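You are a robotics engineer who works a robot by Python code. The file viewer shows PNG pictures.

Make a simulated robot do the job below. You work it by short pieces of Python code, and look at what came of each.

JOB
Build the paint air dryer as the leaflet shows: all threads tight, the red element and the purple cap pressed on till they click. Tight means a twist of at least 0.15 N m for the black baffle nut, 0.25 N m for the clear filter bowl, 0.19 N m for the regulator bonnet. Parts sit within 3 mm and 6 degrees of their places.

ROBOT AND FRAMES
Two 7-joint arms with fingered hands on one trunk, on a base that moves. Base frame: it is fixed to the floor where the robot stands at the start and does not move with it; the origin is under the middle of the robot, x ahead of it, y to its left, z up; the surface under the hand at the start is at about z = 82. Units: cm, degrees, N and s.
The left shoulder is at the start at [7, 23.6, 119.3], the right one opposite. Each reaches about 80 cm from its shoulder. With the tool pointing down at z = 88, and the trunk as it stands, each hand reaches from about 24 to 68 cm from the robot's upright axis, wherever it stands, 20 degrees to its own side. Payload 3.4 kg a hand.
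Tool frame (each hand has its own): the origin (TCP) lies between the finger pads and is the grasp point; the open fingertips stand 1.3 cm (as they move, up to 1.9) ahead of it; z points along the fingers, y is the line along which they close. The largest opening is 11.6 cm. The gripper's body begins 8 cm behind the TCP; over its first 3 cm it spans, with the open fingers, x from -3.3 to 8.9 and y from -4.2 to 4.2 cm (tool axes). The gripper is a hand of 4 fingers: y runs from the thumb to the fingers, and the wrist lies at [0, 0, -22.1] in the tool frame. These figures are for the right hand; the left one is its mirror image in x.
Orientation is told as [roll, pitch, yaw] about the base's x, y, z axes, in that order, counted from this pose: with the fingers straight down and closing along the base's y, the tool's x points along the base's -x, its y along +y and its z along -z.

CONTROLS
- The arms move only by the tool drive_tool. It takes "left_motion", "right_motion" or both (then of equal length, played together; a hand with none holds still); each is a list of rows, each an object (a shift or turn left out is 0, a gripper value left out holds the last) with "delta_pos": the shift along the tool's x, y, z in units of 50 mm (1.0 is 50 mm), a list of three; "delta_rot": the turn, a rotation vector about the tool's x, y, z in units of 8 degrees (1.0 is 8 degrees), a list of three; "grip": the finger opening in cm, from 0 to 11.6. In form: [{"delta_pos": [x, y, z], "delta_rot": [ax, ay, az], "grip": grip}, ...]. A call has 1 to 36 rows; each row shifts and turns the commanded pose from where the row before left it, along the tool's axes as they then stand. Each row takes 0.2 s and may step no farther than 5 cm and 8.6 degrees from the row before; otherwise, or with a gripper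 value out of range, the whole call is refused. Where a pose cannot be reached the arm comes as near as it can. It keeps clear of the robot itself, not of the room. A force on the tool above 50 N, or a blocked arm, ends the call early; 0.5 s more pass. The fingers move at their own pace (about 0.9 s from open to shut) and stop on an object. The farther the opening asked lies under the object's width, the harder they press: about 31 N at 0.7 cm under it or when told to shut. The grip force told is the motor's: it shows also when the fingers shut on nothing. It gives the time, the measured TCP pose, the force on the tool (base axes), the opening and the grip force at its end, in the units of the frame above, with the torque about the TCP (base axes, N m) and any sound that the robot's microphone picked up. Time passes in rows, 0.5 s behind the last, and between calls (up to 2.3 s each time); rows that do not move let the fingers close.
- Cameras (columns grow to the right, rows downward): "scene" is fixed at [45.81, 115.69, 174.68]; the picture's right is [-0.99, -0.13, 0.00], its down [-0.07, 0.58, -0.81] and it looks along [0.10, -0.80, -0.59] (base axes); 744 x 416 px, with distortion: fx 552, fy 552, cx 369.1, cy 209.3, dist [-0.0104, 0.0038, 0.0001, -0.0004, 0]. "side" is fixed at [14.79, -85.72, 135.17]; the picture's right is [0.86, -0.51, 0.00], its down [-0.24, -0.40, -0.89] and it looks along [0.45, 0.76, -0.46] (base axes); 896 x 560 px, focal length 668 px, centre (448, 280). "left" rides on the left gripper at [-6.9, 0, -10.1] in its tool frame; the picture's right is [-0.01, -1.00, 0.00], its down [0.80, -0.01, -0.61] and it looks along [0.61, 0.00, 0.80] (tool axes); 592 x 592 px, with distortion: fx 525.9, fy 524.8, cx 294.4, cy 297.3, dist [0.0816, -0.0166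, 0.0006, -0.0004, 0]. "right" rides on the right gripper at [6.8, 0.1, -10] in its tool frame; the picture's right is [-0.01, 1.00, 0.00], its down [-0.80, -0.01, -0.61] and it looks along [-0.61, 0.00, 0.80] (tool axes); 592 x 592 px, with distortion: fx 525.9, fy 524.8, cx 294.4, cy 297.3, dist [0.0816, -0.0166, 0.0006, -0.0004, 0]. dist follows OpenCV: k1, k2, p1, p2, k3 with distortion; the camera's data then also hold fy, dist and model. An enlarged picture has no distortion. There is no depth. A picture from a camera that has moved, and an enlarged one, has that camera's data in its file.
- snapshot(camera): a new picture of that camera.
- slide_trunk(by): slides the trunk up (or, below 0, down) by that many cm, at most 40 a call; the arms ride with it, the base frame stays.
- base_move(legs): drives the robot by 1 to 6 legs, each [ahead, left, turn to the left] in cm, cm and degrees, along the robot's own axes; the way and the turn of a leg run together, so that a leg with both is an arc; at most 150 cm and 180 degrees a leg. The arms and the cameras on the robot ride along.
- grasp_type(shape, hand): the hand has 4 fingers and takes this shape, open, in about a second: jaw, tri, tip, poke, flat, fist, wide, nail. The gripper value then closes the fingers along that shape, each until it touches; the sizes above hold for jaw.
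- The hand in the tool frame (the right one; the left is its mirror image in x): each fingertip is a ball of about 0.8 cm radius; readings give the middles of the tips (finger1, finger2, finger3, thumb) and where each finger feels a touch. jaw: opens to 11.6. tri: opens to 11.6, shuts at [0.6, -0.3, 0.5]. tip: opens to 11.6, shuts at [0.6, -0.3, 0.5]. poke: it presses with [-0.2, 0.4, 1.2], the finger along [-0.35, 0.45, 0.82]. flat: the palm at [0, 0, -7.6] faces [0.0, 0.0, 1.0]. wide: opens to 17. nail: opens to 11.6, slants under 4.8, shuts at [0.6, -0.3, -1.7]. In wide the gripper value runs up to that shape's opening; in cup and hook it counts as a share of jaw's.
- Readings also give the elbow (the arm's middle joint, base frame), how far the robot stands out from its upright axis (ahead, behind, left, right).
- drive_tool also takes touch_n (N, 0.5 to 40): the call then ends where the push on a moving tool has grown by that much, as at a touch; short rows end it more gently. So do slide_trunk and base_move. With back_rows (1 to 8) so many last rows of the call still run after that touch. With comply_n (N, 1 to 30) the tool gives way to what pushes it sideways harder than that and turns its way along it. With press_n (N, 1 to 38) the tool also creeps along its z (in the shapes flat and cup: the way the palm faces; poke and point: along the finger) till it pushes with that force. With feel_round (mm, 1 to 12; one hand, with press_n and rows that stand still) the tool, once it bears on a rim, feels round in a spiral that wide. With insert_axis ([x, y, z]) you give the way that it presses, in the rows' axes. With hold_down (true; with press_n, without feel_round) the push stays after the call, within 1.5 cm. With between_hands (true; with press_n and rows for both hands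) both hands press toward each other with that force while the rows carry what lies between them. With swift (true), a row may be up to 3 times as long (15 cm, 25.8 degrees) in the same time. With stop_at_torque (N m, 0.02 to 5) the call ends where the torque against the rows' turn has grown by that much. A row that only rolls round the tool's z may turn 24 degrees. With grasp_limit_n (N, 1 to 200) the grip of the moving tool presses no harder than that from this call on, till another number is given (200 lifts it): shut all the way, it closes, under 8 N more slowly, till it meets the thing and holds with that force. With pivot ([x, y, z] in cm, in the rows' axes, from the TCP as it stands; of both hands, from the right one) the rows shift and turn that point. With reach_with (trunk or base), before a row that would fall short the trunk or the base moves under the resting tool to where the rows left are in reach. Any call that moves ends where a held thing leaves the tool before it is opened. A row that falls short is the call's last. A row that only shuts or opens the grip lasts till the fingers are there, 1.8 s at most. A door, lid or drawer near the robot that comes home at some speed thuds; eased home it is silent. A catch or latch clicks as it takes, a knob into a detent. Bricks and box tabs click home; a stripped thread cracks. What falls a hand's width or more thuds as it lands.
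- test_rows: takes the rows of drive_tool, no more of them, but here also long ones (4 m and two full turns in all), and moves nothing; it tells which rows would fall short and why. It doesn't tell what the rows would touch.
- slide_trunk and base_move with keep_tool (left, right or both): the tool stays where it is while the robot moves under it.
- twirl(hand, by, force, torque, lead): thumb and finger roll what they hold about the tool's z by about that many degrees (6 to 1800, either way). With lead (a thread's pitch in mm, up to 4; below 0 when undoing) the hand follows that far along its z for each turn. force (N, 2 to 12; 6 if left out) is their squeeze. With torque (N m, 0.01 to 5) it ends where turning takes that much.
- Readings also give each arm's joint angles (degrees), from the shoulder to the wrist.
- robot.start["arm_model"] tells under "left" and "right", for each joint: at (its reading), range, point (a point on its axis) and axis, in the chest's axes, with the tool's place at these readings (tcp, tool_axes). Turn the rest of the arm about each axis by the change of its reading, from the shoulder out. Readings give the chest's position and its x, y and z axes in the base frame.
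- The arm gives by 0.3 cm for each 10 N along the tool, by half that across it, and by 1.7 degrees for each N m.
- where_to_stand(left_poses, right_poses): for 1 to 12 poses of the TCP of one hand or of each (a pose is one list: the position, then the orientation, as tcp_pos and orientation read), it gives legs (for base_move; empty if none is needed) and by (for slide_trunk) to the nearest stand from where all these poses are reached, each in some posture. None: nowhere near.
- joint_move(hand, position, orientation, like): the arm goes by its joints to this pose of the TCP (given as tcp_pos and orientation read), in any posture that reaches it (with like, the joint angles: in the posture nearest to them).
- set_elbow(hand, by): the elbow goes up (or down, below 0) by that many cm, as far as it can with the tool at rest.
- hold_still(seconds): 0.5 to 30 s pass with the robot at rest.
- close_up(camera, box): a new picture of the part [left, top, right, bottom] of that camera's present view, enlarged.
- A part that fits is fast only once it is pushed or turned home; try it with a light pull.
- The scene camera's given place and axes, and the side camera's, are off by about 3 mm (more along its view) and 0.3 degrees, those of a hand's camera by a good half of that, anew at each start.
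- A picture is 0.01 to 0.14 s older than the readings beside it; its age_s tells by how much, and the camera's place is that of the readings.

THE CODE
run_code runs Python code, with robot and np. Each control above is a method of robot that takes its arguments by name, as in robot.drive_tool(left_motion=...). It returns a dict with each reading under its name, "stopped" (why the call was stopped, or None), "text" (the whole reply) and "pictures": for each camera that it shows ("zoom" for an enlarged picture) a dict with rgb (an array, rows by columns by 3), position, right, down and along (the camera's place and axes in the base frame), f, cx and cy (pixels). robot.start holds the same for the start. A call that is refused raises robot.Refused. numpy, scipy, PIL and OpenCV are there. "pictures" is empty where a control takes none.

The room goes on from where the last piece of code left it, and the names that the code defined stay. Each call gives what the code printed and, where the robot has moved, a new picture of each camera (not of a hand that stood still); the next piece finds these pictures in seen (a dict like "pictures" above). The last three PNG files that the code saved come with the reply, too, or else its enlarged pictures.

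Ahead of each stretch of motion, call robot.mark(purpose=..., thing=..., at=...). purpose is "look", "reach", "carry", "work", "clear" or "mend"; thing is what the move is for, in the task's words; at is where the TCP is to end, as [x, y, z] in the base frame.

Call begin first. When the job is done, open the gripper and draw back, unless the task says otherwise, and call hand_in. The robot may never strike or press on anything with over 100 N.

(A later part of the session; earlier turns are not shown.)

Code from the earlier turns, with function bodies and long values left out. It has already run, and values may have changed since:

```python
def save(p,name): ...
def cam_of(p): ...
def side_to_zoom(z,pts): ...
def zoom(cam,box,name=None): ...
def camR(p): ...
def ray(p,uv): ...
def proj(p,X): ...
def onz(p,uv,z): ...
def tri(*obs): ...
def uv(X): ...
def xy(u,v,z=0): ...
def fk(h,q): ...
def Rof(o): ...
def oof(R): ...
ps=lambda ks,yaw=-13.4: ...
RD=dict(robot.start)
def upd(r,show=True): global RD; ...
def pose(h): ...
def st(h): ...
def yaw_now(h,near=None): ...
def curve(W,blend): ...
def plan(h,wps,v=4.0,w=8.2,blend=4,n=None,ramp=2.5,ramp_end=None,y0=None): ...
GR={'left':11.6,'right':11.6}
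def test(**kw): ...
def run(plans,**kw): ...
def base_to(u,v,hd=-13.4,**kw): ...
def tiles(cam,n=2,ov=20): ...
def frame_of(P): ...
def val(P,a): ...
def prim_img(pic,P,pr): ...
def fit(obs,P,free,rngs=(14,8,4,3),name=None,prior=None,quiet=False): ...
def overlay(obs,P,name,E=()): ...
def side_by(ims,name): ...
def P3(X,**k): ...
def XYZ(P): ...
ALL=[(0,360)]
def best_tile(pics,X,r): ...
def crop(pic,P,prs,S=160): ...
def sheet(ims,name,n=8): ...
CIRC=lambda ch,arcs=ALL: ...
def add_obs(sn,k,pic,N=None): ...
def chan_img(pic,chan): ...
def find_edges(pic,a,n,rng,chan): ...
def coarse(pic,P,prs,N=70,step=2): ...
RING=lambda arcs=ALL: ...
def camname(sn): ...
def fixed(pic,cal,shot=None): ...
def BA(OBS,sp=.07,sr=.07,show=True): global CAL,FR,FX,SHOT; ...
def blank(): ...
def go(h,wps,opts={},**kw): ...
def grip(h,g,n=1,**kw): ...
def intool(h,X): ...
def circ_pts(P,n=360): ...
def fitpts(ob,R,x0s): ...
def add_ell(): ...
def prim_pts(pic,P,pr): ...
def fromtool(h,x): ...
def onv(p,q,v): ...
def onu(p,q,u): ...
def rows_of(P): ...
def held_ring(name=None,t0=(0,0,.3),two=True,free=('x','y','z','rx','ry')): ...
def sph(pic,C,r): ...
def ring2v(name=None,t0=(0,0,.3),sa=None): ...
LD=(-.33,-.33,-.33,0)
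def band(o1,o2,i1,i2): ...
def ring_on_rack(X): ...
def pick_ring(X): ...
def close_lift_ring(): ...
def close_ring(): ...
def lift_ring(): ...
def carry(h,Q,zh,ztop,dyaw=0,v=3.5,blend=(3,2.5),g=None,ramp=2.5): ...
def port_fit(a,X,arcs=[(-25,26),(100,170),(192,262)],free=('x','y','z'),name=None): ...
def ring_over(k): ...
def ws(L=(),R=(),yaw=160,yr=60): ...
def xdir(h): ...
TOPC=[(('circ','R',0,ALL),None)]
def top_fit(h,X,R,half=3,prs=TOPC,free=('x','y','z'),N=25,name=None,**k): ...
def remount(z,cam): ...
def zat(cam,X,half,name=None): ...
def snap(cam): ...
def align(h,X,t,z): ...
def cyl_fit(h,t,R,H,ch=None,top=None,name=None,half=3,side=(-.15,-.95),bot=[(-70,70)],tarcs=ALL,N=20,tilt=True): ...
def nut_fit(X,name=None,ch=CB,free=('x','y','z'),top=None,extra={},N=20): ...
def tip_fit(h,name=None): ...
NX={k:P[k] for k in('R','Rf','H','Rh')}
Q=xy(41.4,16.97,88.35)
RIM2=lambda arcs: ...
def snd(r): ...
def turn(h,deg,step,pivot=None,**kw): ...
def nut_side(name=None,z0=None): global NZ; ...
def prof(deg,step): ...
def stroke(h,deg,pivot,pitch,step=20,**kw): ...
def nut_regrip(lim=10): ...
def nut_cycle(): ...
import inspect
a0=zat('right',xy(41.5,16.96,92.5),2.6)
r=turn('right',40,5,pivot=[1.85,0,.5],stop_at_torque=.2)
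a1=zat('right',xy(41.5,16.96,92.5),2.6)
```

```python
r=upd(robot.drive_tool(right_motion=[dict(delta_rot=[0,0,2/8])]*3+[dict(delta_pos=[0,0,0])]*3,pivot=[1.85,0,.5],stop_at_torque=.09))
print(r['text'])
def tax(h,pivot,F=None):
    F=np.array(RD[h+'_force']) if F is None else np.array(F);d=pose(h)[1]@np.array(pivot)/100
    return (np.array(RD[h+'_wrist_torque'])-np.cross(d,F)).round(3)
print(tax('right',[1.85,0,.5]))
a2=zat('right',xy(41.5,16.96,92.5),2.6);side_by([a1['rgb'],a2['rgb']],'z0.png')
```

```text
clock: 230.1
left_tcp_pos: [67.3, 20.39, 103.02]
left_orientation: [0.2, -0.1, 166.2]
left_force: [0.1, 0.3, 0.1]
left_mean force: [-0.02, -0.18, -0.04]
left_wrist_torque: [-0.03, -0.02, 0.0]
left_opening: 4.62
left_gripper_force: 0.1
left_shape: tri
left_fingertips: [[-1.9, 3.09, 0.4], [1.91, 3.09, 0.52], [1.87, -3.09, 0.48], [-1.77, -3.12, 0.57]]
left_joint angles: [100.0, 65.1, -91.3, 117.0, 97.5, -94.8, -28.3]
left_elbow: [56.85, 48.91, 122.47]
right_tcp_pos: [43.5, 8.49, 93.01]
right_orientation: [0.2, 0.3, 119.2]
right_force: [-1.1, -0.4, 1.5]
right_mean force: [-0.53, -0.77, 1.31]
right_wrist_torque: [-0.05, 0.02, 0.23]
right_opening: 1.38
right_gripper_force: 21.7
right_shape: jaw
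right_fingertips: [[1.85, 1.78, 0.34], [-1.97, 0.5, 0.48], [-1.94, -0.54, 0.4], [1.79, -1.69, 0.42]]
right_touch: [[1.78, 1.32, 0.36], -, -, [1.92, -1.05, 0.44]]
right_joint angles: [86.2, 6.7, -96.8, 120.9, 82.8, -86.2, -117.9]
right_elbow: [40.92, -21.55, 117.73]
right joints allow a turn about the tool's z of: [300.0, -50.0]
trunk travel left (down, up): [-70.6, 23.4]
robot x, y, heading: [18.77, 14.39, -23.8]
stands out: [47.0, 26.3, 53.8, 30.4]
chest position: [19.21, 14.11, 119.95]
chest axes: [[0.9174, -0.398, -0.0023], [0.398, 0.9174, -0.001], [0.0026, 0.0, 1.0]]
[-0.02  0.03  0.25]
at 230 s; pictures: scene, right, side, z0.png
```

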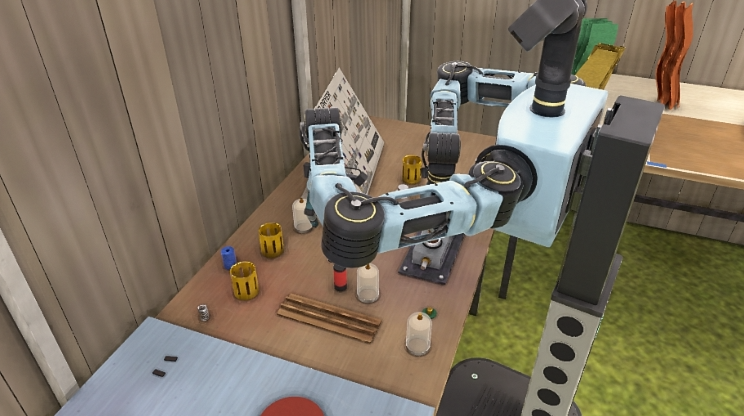

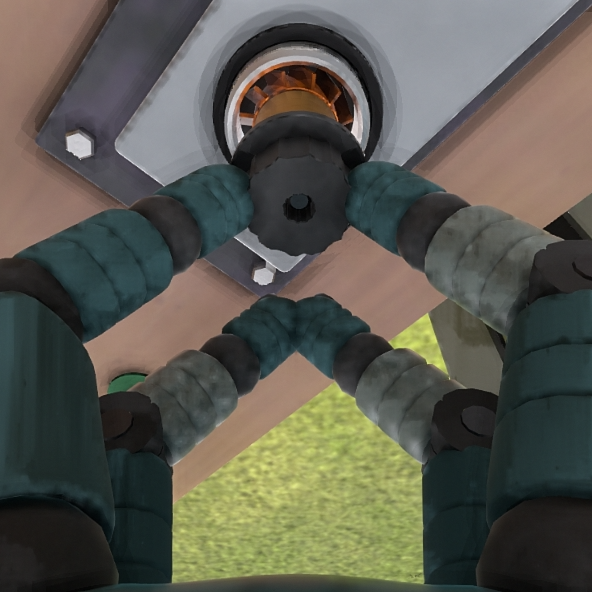

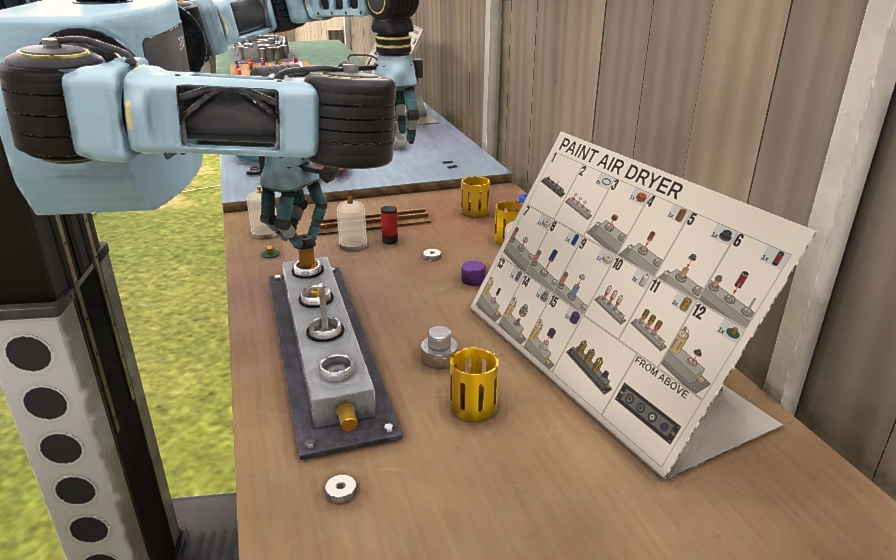

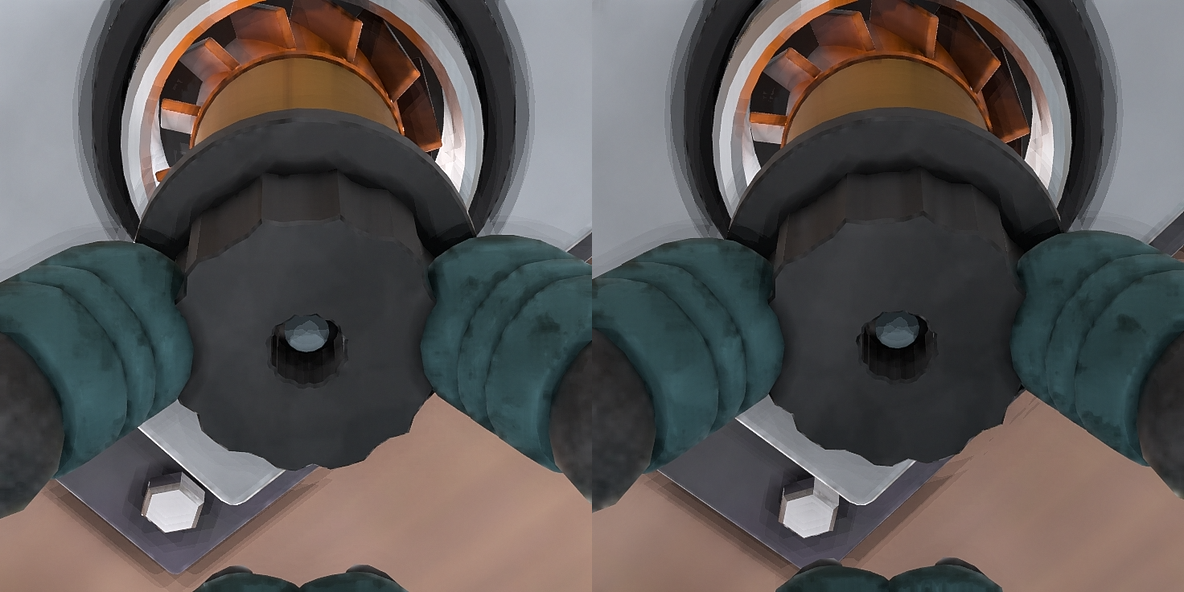

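```python
Xr=xy(58.6,35.4,86)
a=zat('left',Xr,5);b=zat('side',Xr,5);c=zat('scene',Xr,5);d=zat('side',np.r_[FX['P2'][:2],88.3],3.5)
side_by([a['rgb'],b['rgb']],'z0.png');side_by([c['rgb'],d['rgb']],'z1.png')
print(TOPC)
```

```text
[(('circ', 'R', 0, [(0, 360)]), None)]
at 230 s; pictures: z0.png, z1.png
```

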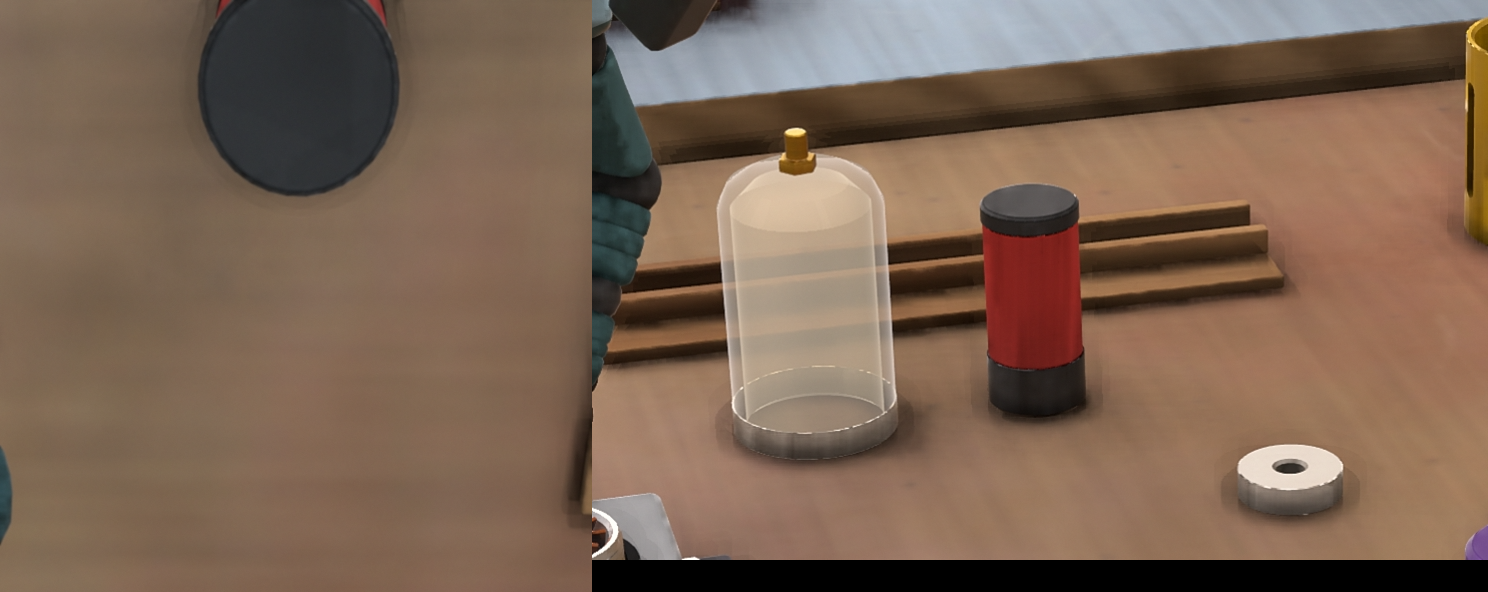

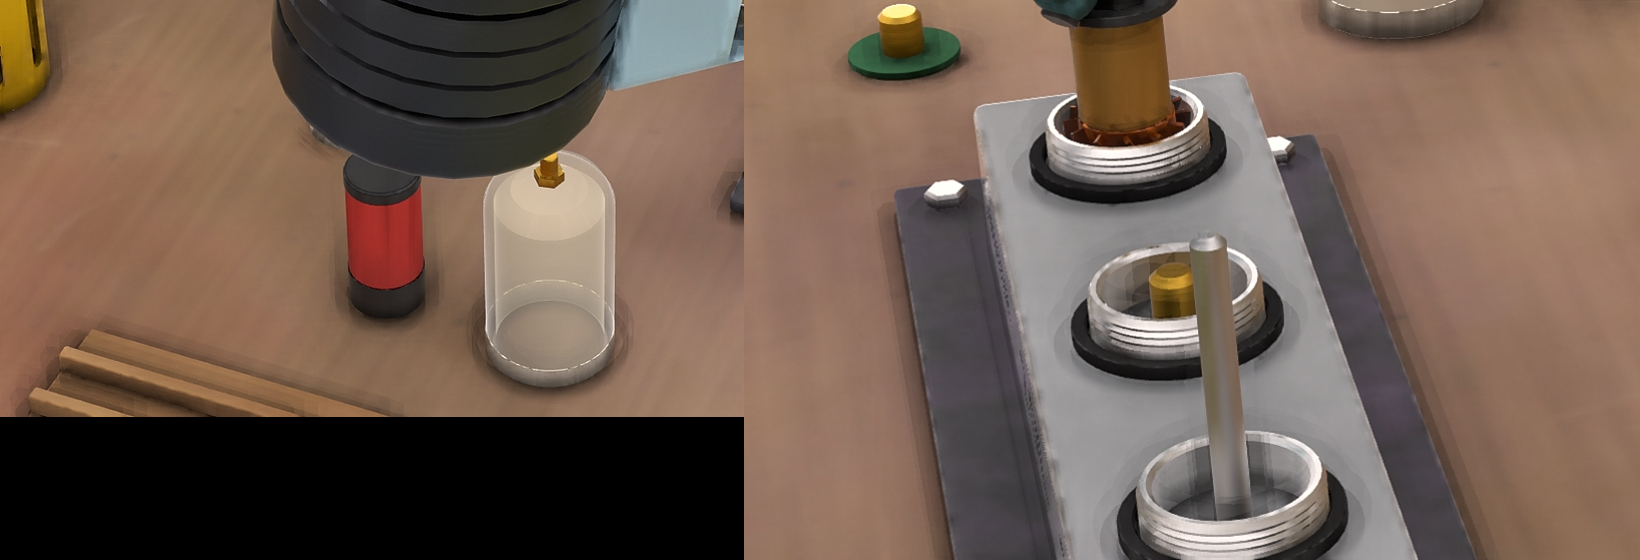

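```python
Xr=xy(58.6,35.4,88.9)
a=zat('left',Xr,3);b=zat('side',Xr-[0,0,3.4],4.5)
pa=[(('circ','R',0,[(75,285)]),None)]
pb=[(('circ','R',0,[(95,265)]),None),(('circ','R',lambda P:-P['H'],[(-80,80)]),None),(('side','R',-.1,-.5,(1,-1)),None),(('side','R',-5.8,-6.6,(1,-1)),None)]
P=coarse(b,P3(Xr,R=1.4,H=6.8),pb,N=24)
P=fit([(b,pb)],P,['x','y','z','R','H'],rngs=(10,6,3),name='z0.png',prior=None)
print(uv(XYZ(P)))
P=coarse(a,P,pa,N=40)
P=fit([(a,pa)],P,['x','y','R'],rngs=(10,6,3),name='z1.png');print(uv(XYZ(P)))
```

```text
{'x': 122.172, 'y': 139.872, 'z': 36.961, 'R': 3.2, 'H': 14.161} n 160 med 0.28 in1.5 0.93
[ 86.43 164.38  36.96]
{'x': 120.028, 'y': 137.389, 'z': 36.961, 'R': 3.2, 'H': 14.161} n 0 med nan in1.5 nan
[ 84.92 161.46  36.96]
at 230 s; pictures: z0.png, z1.png
```

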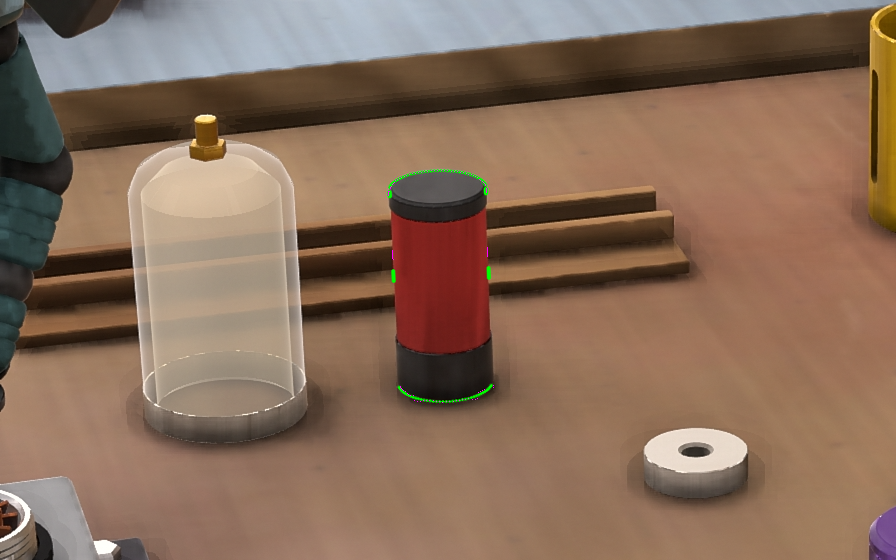

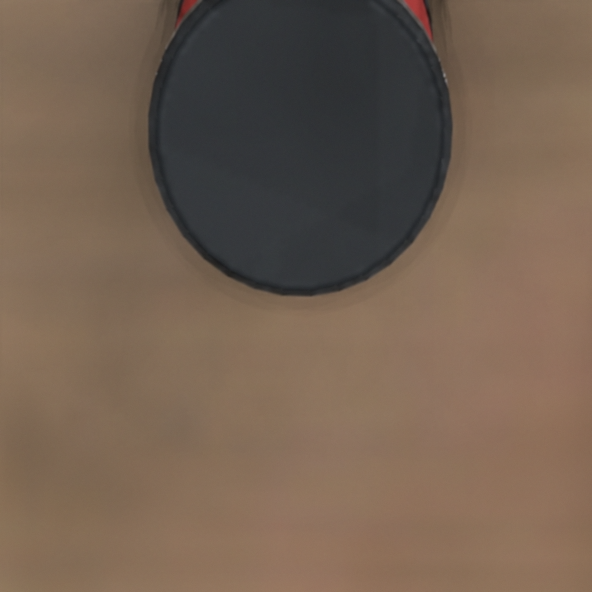

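```python
P=coarse(a,P3(Xr,R=1.4,H=6.8),pa,N=60)
P=fit([(a,pa)],P,['x','y'],rngs=(14,8,4));print(uv(XYZ(P)))
P=fit([(a,pa),(b,pb)],P,['x','y','z','R','H'],rngs=(14,8,4,3),name='z0.png');print(uv(XYZ(P)),P['z']-P['H'])
PR_=P
```

```text
{'x': 65.338, 'y': 20.66, 'z': 88.9, 'R': 1.4, 'H': 6.8} n 43 med 0.96 in1.5 0.56
[58.77 35.24 88.9 ]
{'x': 65.378, 'y': 20.642, 'z': 88.742, 'R': 1.526, 'H': 6.652} n 183 med 0.32 in1.5 0.86
[58.81 35.23 88.74] 82.08972663351258
at 230 s; pictures: z0.png
```

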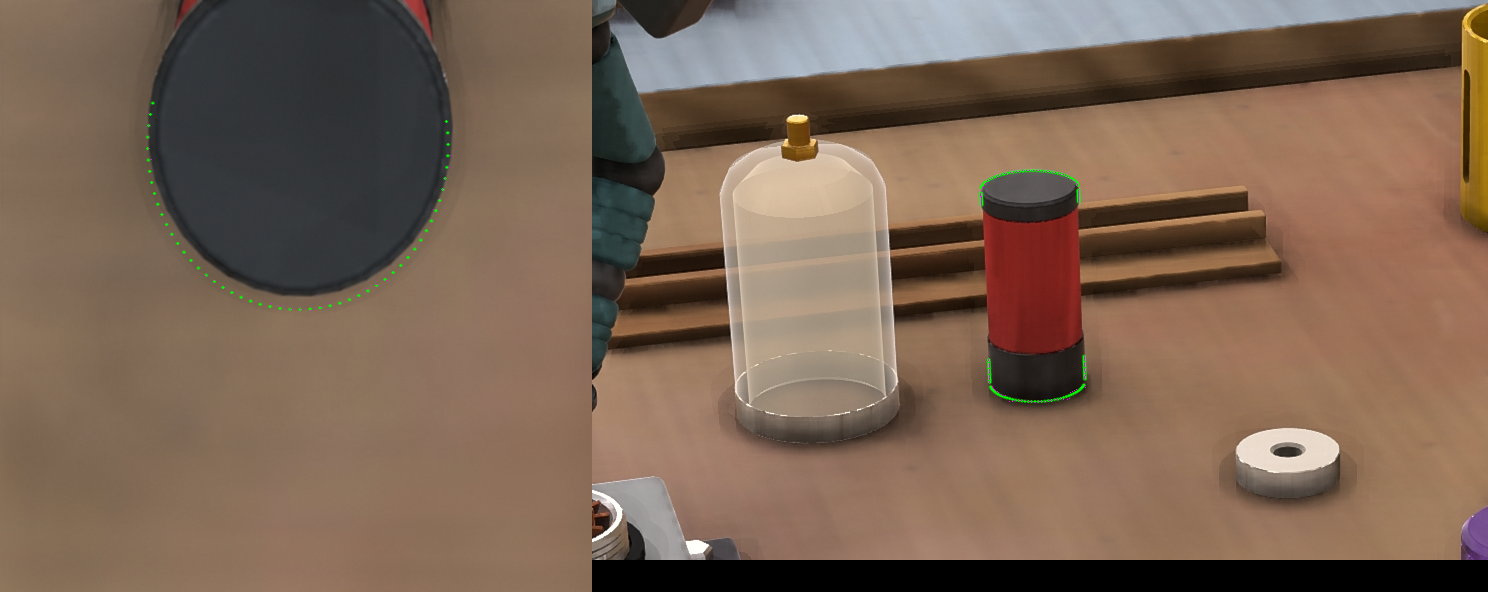

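```python
P=fit([(a,[(('circ','R',0,[(75,285)]),LD)])],{**PR_},['x','y'],rngs=(20,12,6,3));Xr=XYZ(P);print(uv(Xr))
Xw=xy(39.3,-26.3,82.89)
robot.mark(purpose='clear',thing='black baffle nut',at=[43.5,8.5,100])
r=upd(robot.drive_tool(right_motion=[dict(delta_pos=[0,0,0],grip=3.8)]));GR['right']=3.8
p=pose('right')[0]
PR=plan('right',[([p[0],p[1],100],0),([Xw[0],Xw[1],100],77-yaw_now('right',100),4.2),([Xw[0],Xw[1],87],77-yaw_now('right',100))],v=4,blend=[3,4])
PL=plan('left',[([Xr[0],Xr[1],95],0,4.2),([Xr[0],Xr[1],90.6],0)],v=2.5,blend=2)
print(test(right=PR));print(test(left=PL))
```

```text
{'x': 65.25, 'y': 20.697, 'z': 88.742, 'R': 1.526, 'H': 6.652} n 53 med 0.39 in1.5 0.96
[58.68 35.25 88.74]
right hand would fall short: row 8, 9, 10 (row 8: joint 4 at its end (1 is at the shoulder); short by 1.9 cm and 2.0 degrees; another posture of the arm reaches the last pose; with reach_with the robot looks for a place from which the rows are in reach)
right fingertips at the last pose, as now bent (base frame): [[28.7, -35.8, 86.2], [30.0, -32.2, 86.3], [34.9, -33.4, 86.3], [34.3, -37.1, 86.2]]
every row is in reach
left fingertips at the last pose, as now bent (base frame): [[62.6, 18.0, 90.3], [66.3, 17.1, 90.2], [67.8, 23.1, 90.2], [64.2, 24.0, 90.2]]
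at 231 s; pictures: scene, right, side
```

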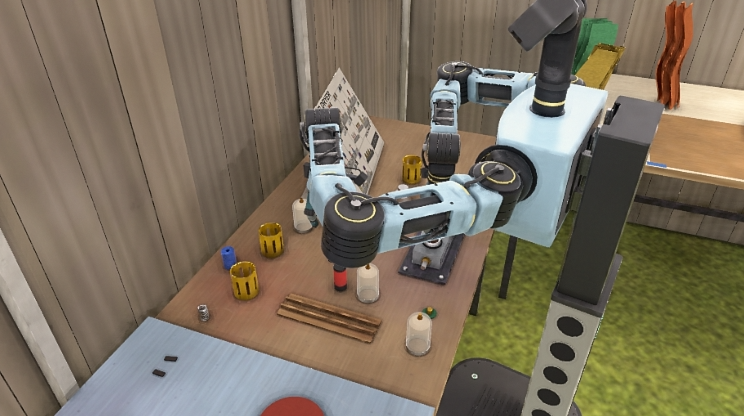

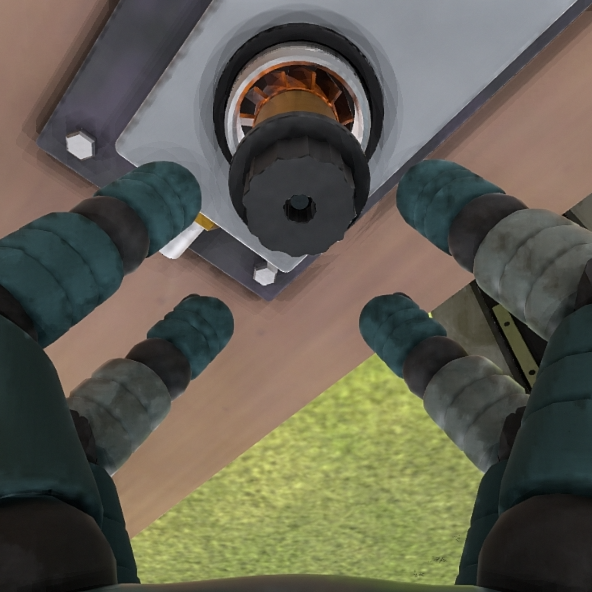

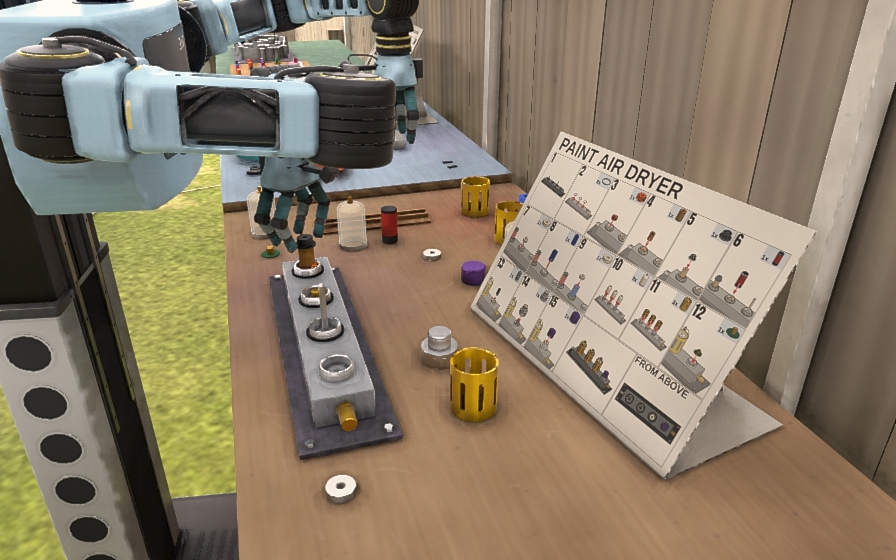

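```python
am=robot.start['arm_model']['right']
print(am)
print(RD['chest position'],RD['right_joint angles'],RD['right_elbow'])
```

```text
{'at': [91.53, 18.77, -64.72, 98.47, 95.49, -115.23, -8.82], 'range': [[-66.0, 170.0], [-23.0, 147.0], [-147.0, 147.0], [2.0, 144.0], [-164.0, 164.0], [-115.0, 115.0], [-172.0, 172.0]], 'point': [[6.67, -17.03, 0.01], [6.67, -23.72, 0.01], [14.43, -26.36, 0.23], [33.35, -30.07, 2.01], [37.47, -21.94, 6.42], [40.28, -3.49, 15.24], [40.31, -3.49, 9.74]], 'axis': [[0.0, -1.0, -0.0009], [0.0294, 0.0009, -0.9996], [0.9464, -0.3218, 0.0275], [-0.1639, -0.4051, 0.8995], [0.136, 0.8938, 0.4273], [0.9883, -0.1527, 0.0049], [0.0051, 0.0005, -1.0]], 'slides': [False, False, False, False, False, False, False], 'tcp': [40.39, -3.48, -6.9], 'tool_axes': [[-1.0, -0.0007, -0.0051], [-0.0007, 1.0, 0.0005], [0.0051, 0.0005, -1.0]]}
[19.23, 14.13, 119.95] [86.1, 6.8, -96.8, 120.9, 82.8, -86.1, -117.5] [40.9, -21.86, 117.75]
at 231 s; pictures: none, as the robot has not moved
```

```python
p=pose('right')[0];dy=77-yaw_now('right',100);M=xy(46,-4,99)
PR=plan('right',[([p[0],p[1],99],0),(M,dy/2),([Xw[0],Xw[1],97],dy,4.2),([Xw[0],Xw[1],86.5],dy)],v=4,blend=[3,8,5])
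P3x=np.array(FX['P3'][:2])
PT=plan('right',[([p[0],p[1],99],0),(M,dy/2),([*P3x,98],dy),([*P3x,89.6],dy)],v=4,blend=[3,1,1])
print(test(right=PT))
t=test(right=PR);print(t,len(PR),len(PL))
if t.startswith('every'):
    robot.mark(purpose='reach',thing='red element',at=[Xr[0],Xr[1],90.6])
    PL=plan('left',[([Xr[0],Xr[1],95],0,4.2),([Xr[0],Xr[1],90.4],0)],v=2.5,blend=2,n=len(PR)-1)
    r=run({'right':PR,'left':PL})
    P=top_fit('left',Xr,1.526,name='z0.png',half=2.6)
    Pw=top_fit('right',Xw,1.59,name='z1.png',half=2.6,N=60)
```

```text
every row is in reach
right fingertips at the last pose, as now bent (base frame): [[36.4, -12.8, 89.0], [37.8, -9.2, 89.1], [42.7, -10.3, 89.1], [42.1, -14.1, 89.0]]
every row is in reach
right fingertips at the last pose, as now bent (base frame): [[28.7, -35.8, 85.7], [30.0, -32.2, 85.7], [34.9, -33.4, 85.8], [34.3, -37.1, 85.7]] 19 9
right t 236.3 p [ 32.04 -34.73  86.13] uv [ 39.22 -26.36] o [-0.1, -0.4, 77.1] F [0.3, -0.6, -0.2] T [0.01, 0.03, 0.02] open 4.29 0.1 q [74.1, 99.3, -97.6, 126.8, 78.0, -69.8, -161.1] stopped None
   err [-0.1  -0.04 -0.37] rows 18
left t 236.3 p [65.22 20.57 90.5 ] uv [58.68 35.12] o [0.2, -0.1, 166.2] F [-0.2, 0.2, 0.3] T [0.01, -0.01, -0.01] open 4.23 0.0 q [88.0, 66.3, -100.2, 121.1, 83.2, -80.0, -25.0] stopped None
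   err [-0.03 -0.13  0.1 ] rows 18
{'x': 65.201, 'y': 20.712, 'z': 88.816, 'R': 1.526} n 90 med 0.26 in1.5 1.0
  top [58.63 35.26 88.82] in tool [-0.05 -0.14  1.68]
{'x': 31.979, 'y': -34.653, 'z': 82.757, 'R': 1.59} n 89 med 0.18 in1.5 1.0
  top [ 39.14 -26.3   82.76] in tool [-0.04  0.08  3.37]
at 236 s; pictures: scene, right, left, side, z0.png, z1.png
```

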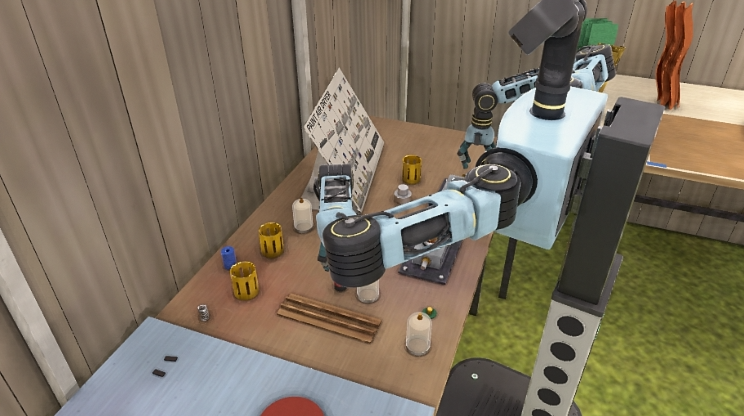

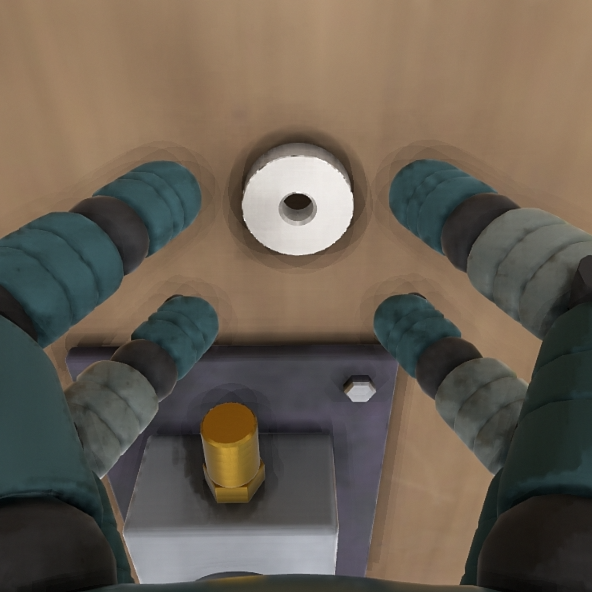

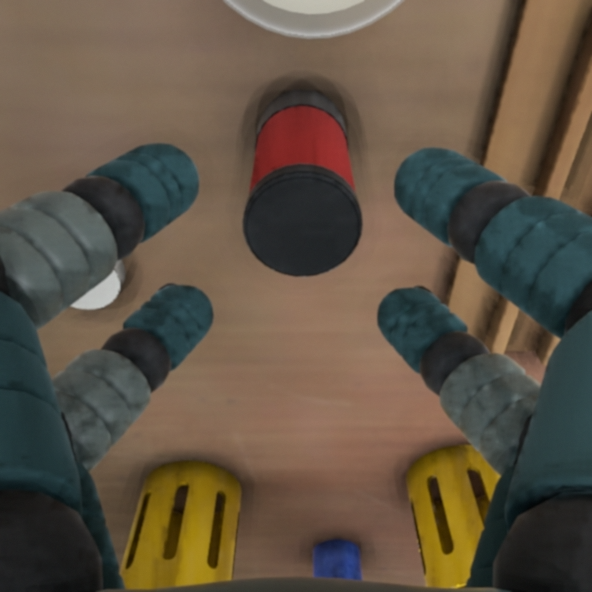

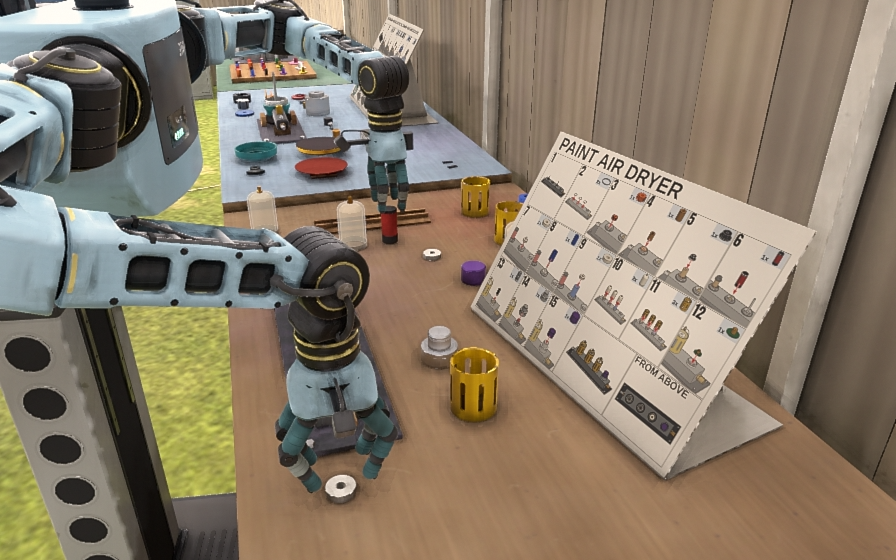

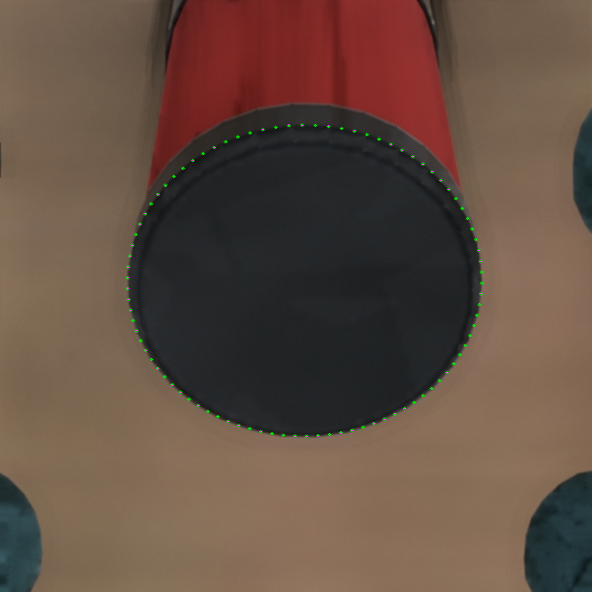

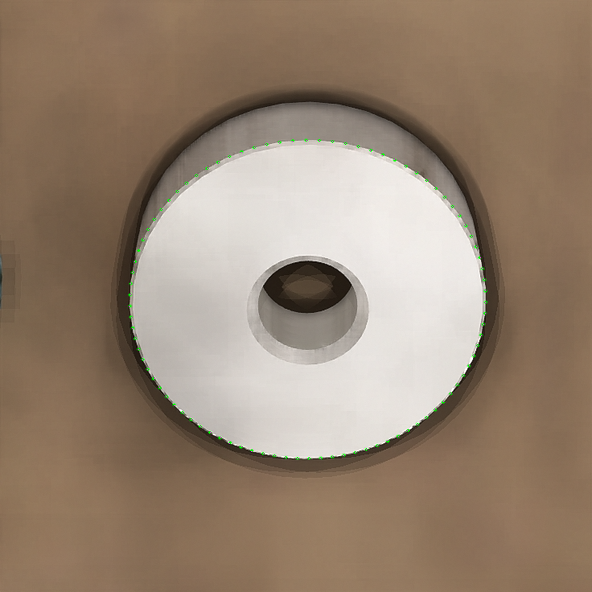

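```python
Xr=XYZ(P)
robot.mark(purpose='reach',thing='red element',at=[Xr[0],Xr[1],87.8])
r=go('left',[([Xr[0],Xr[1],87.8],0,3.2)],v=1.2,ramp=1.5)
r=upd(robot.drive_tool(left_motion=[dict(delta_pos=[0,0,0],grip=0),dict(delta_pos=[0,0,0]),dict(delta_pos=[0,0,0])],grasp_limit_n=15));GR['left']=0
st('left');print(RD['left_fingertips'],r.get('left_touch'))
a=zat('left',Xr-[0,0,2.5],4);b=zat('side',Xr-[0,0,2],5);side_by([a['rgb'],b['rgb']],'z0.png')
```

```text
left t 237.7 p [65.11 20.61 87.79] uv [58.56 35.14] o [-0.1, 0.1, 166.2] F [0.1, 0.3, -0.5] T [-0.01, 0.0, -0.01] open 3.09 0.0 q [84.8, 65.5, -101.8, 120.1, 79.4, -76.8, -24.4] stopped None
   err [-0.09 -0.1  -0.01] rows 4
left t 239.6 p [65.11 20.62 87.79] uv [58.56 35.15] o [-0.1, 0.1, 166.2] F [0.7, -1.0, 0.1] T [0.01, 0.01, 0.0] open 0.14 10.7 q [84.8, 65.5, -101.8, 120.1, 79.4, -76.8, -24.4] stopped None
[[-1.87, 0.68, 0.36], [1.9, 0.95, 0.37], [1.86, -0.89, 0.44], [-1.91, -0.41, 0.27]] [[-1.52, 0.33, 0.34], [1.43, 0.62, 0.39], [1.43, -0.61, 0.41], None]
at 240 s; pictures: scene, left, side, z0.png
```

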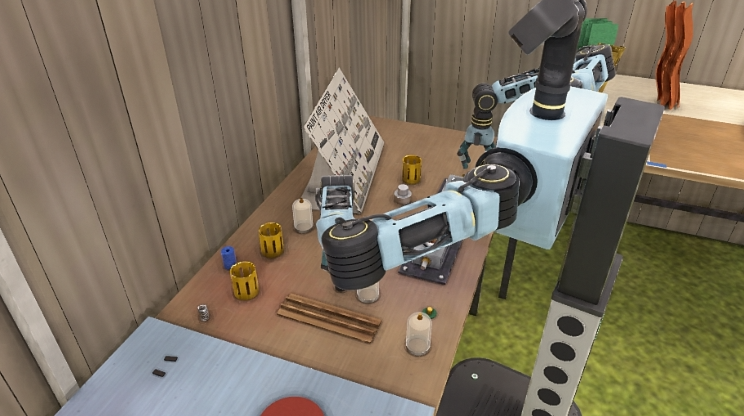

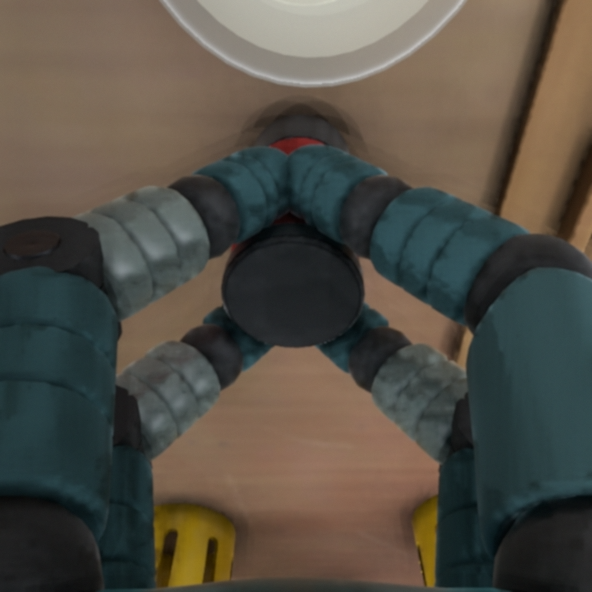

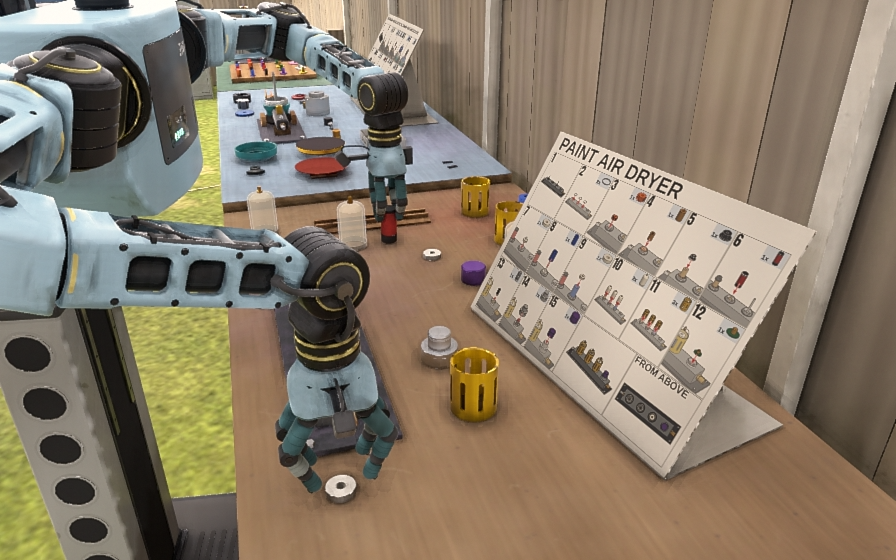

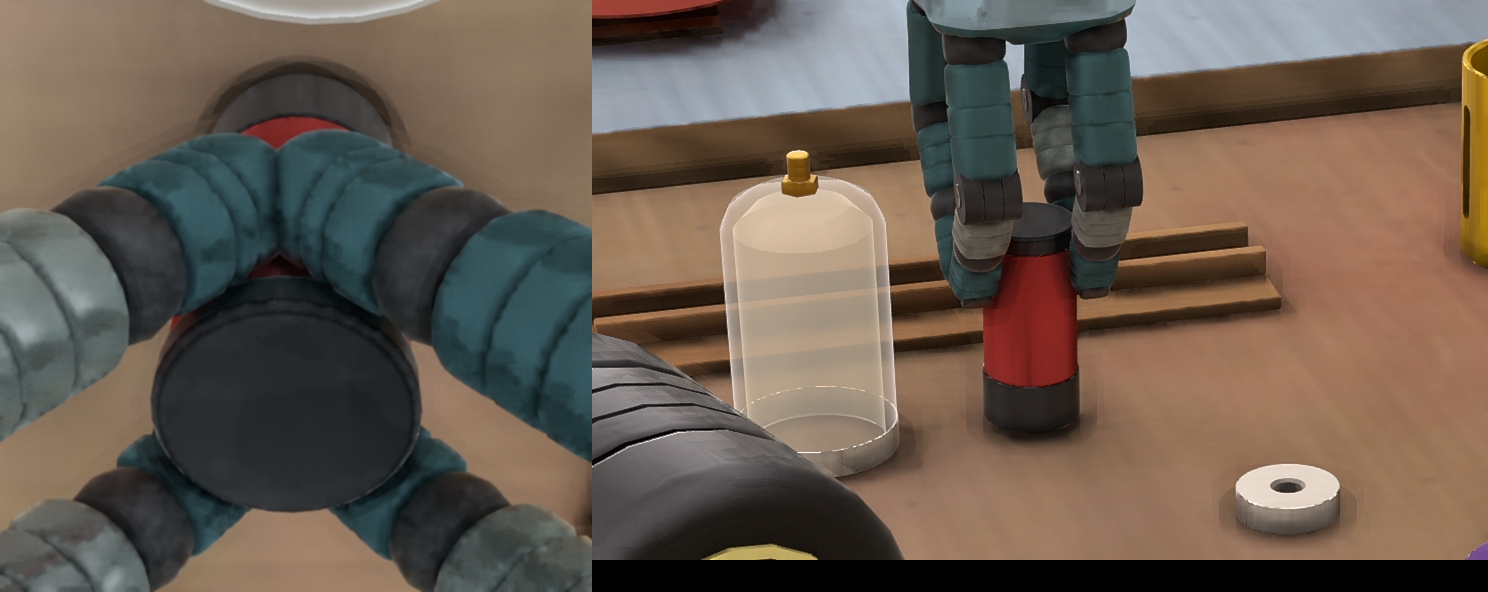

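```python
Xw=XYZ(Pw)
robot.mark(purpose='reach',thing='white disc',at=[Xw[0],Xw[1],83.4])
r=go('right',[([Xw[0]+.05,Xw[1],83.42],0,3.2)],v=.9,ramp=1.5,opts=dict(touch_n=3))
print(r.get('right_touch'))
a=zat('right',Xw,3);save(a,'z0.png');print(intool('right',Xw))
```

```text
right t 241.6 p [ 32.13 -34.55  83.38] uv [ 39.26 -26.16] o [0.0, -0.1, 77.0] F [-0.3, -0.2, 0.0] T [-0.02, -0.02, 0.02] open 3.04 0.1 q [71.3, 96.5, -99.9, 124.6, 74.7, -65.5, -159.2] stopped None
   err [ 0.1   0.1  -0.04] rows 5
None
[0.14 0.12 0.62]
at 242 s; pictures: scene, right, side, z0.png
```

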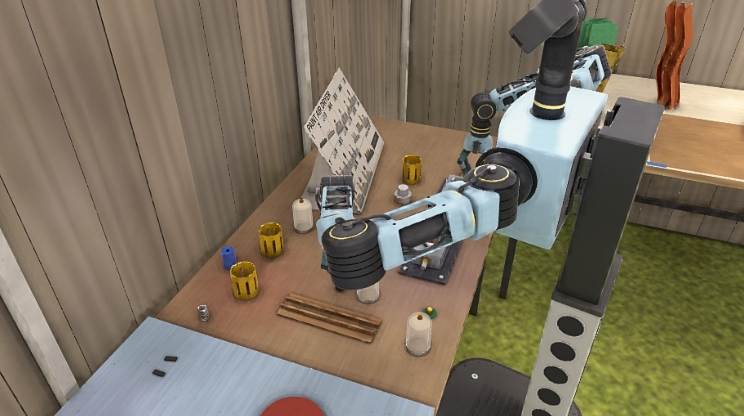

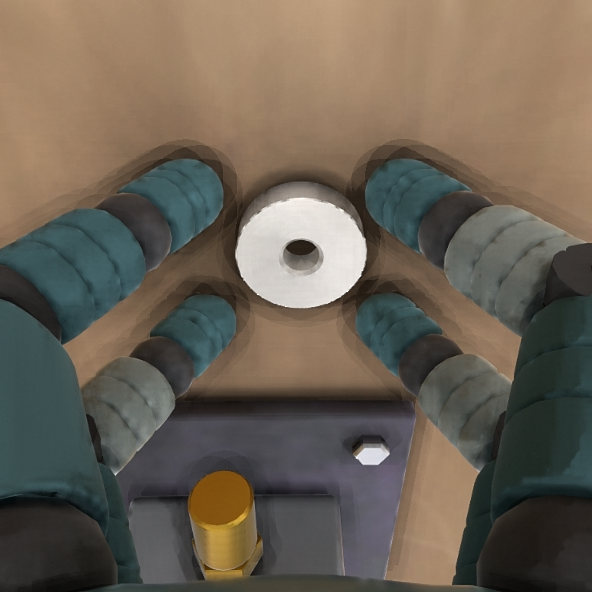

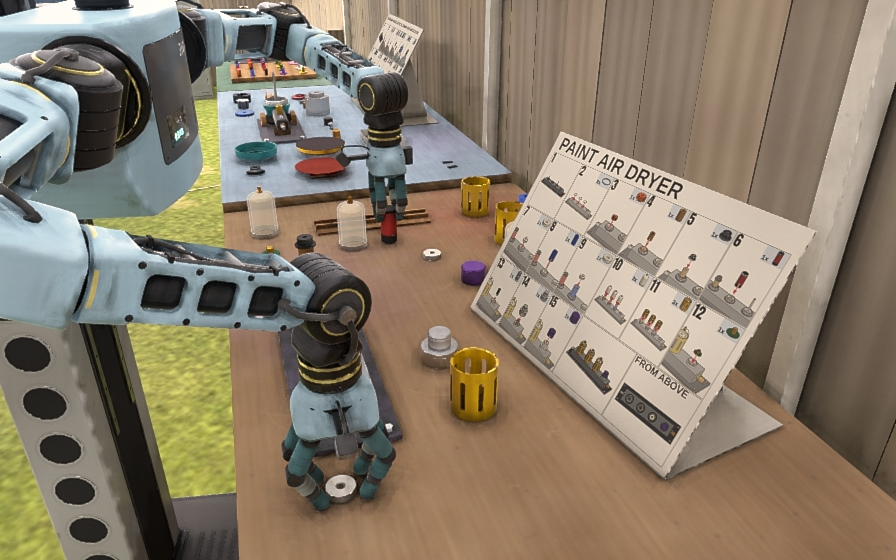

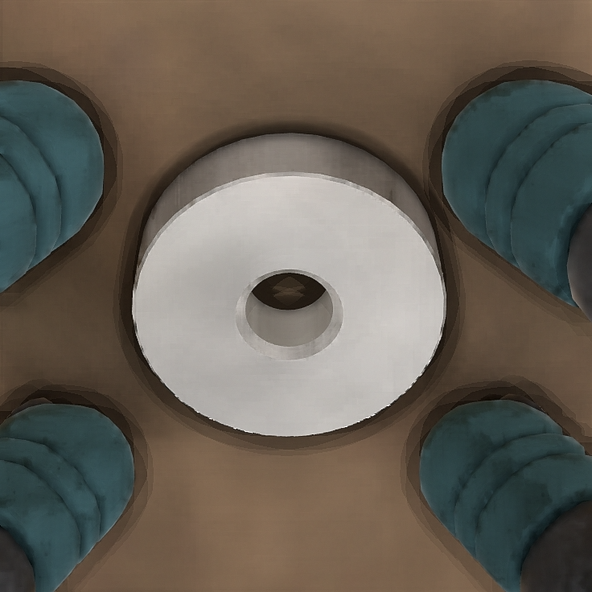

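```python
r=upd(robot.drive_tool(right_motion=[dict(delta_pos=[.06/5,.05/5,.1/5],grip=2.2),dict(delta_pos=[0,0,0],grip=0)]+[dict(delta_pos=[0,0,0])]*3,grasp_limit_n=5));GR['right']=0
st('right');print(RD['right_fingertips'],r.get('right_touch'),r.get('right_mean force'))
a=zat('right',Xw,3);save(a,'z0.png');print(intool('right',Xw))
```

```text
right t 243.5 p [ 32.05 -34.62  83.43] uv [ 39.2  -26.25] o [0.0, 0.0, 77.0] F [-0.7, 0.5, 4.9] T [0.09, 0.01, 0.0] open 0.15 4.4 q [71.2, 96.7, -99.9, 124.5, 74.7, -65.4, -159.5] stopped None
[[1.92, 1.19, 0.41], [-1.93, 0.98, 0.46], [-1.94, -1.09, 0.33], [1.92, -0.73, 0.48]] [[1.42, 0.8, 0.54], [-1.34, 0.91, 0.72], [-1.36, -0.69, 0.54], [1.42, -0.64, 0.57]] [0.44, 0.01, 4.68]
[0.05 0.06 0.67]
at 244 s; pictures: scene, right, side, z0.png
```

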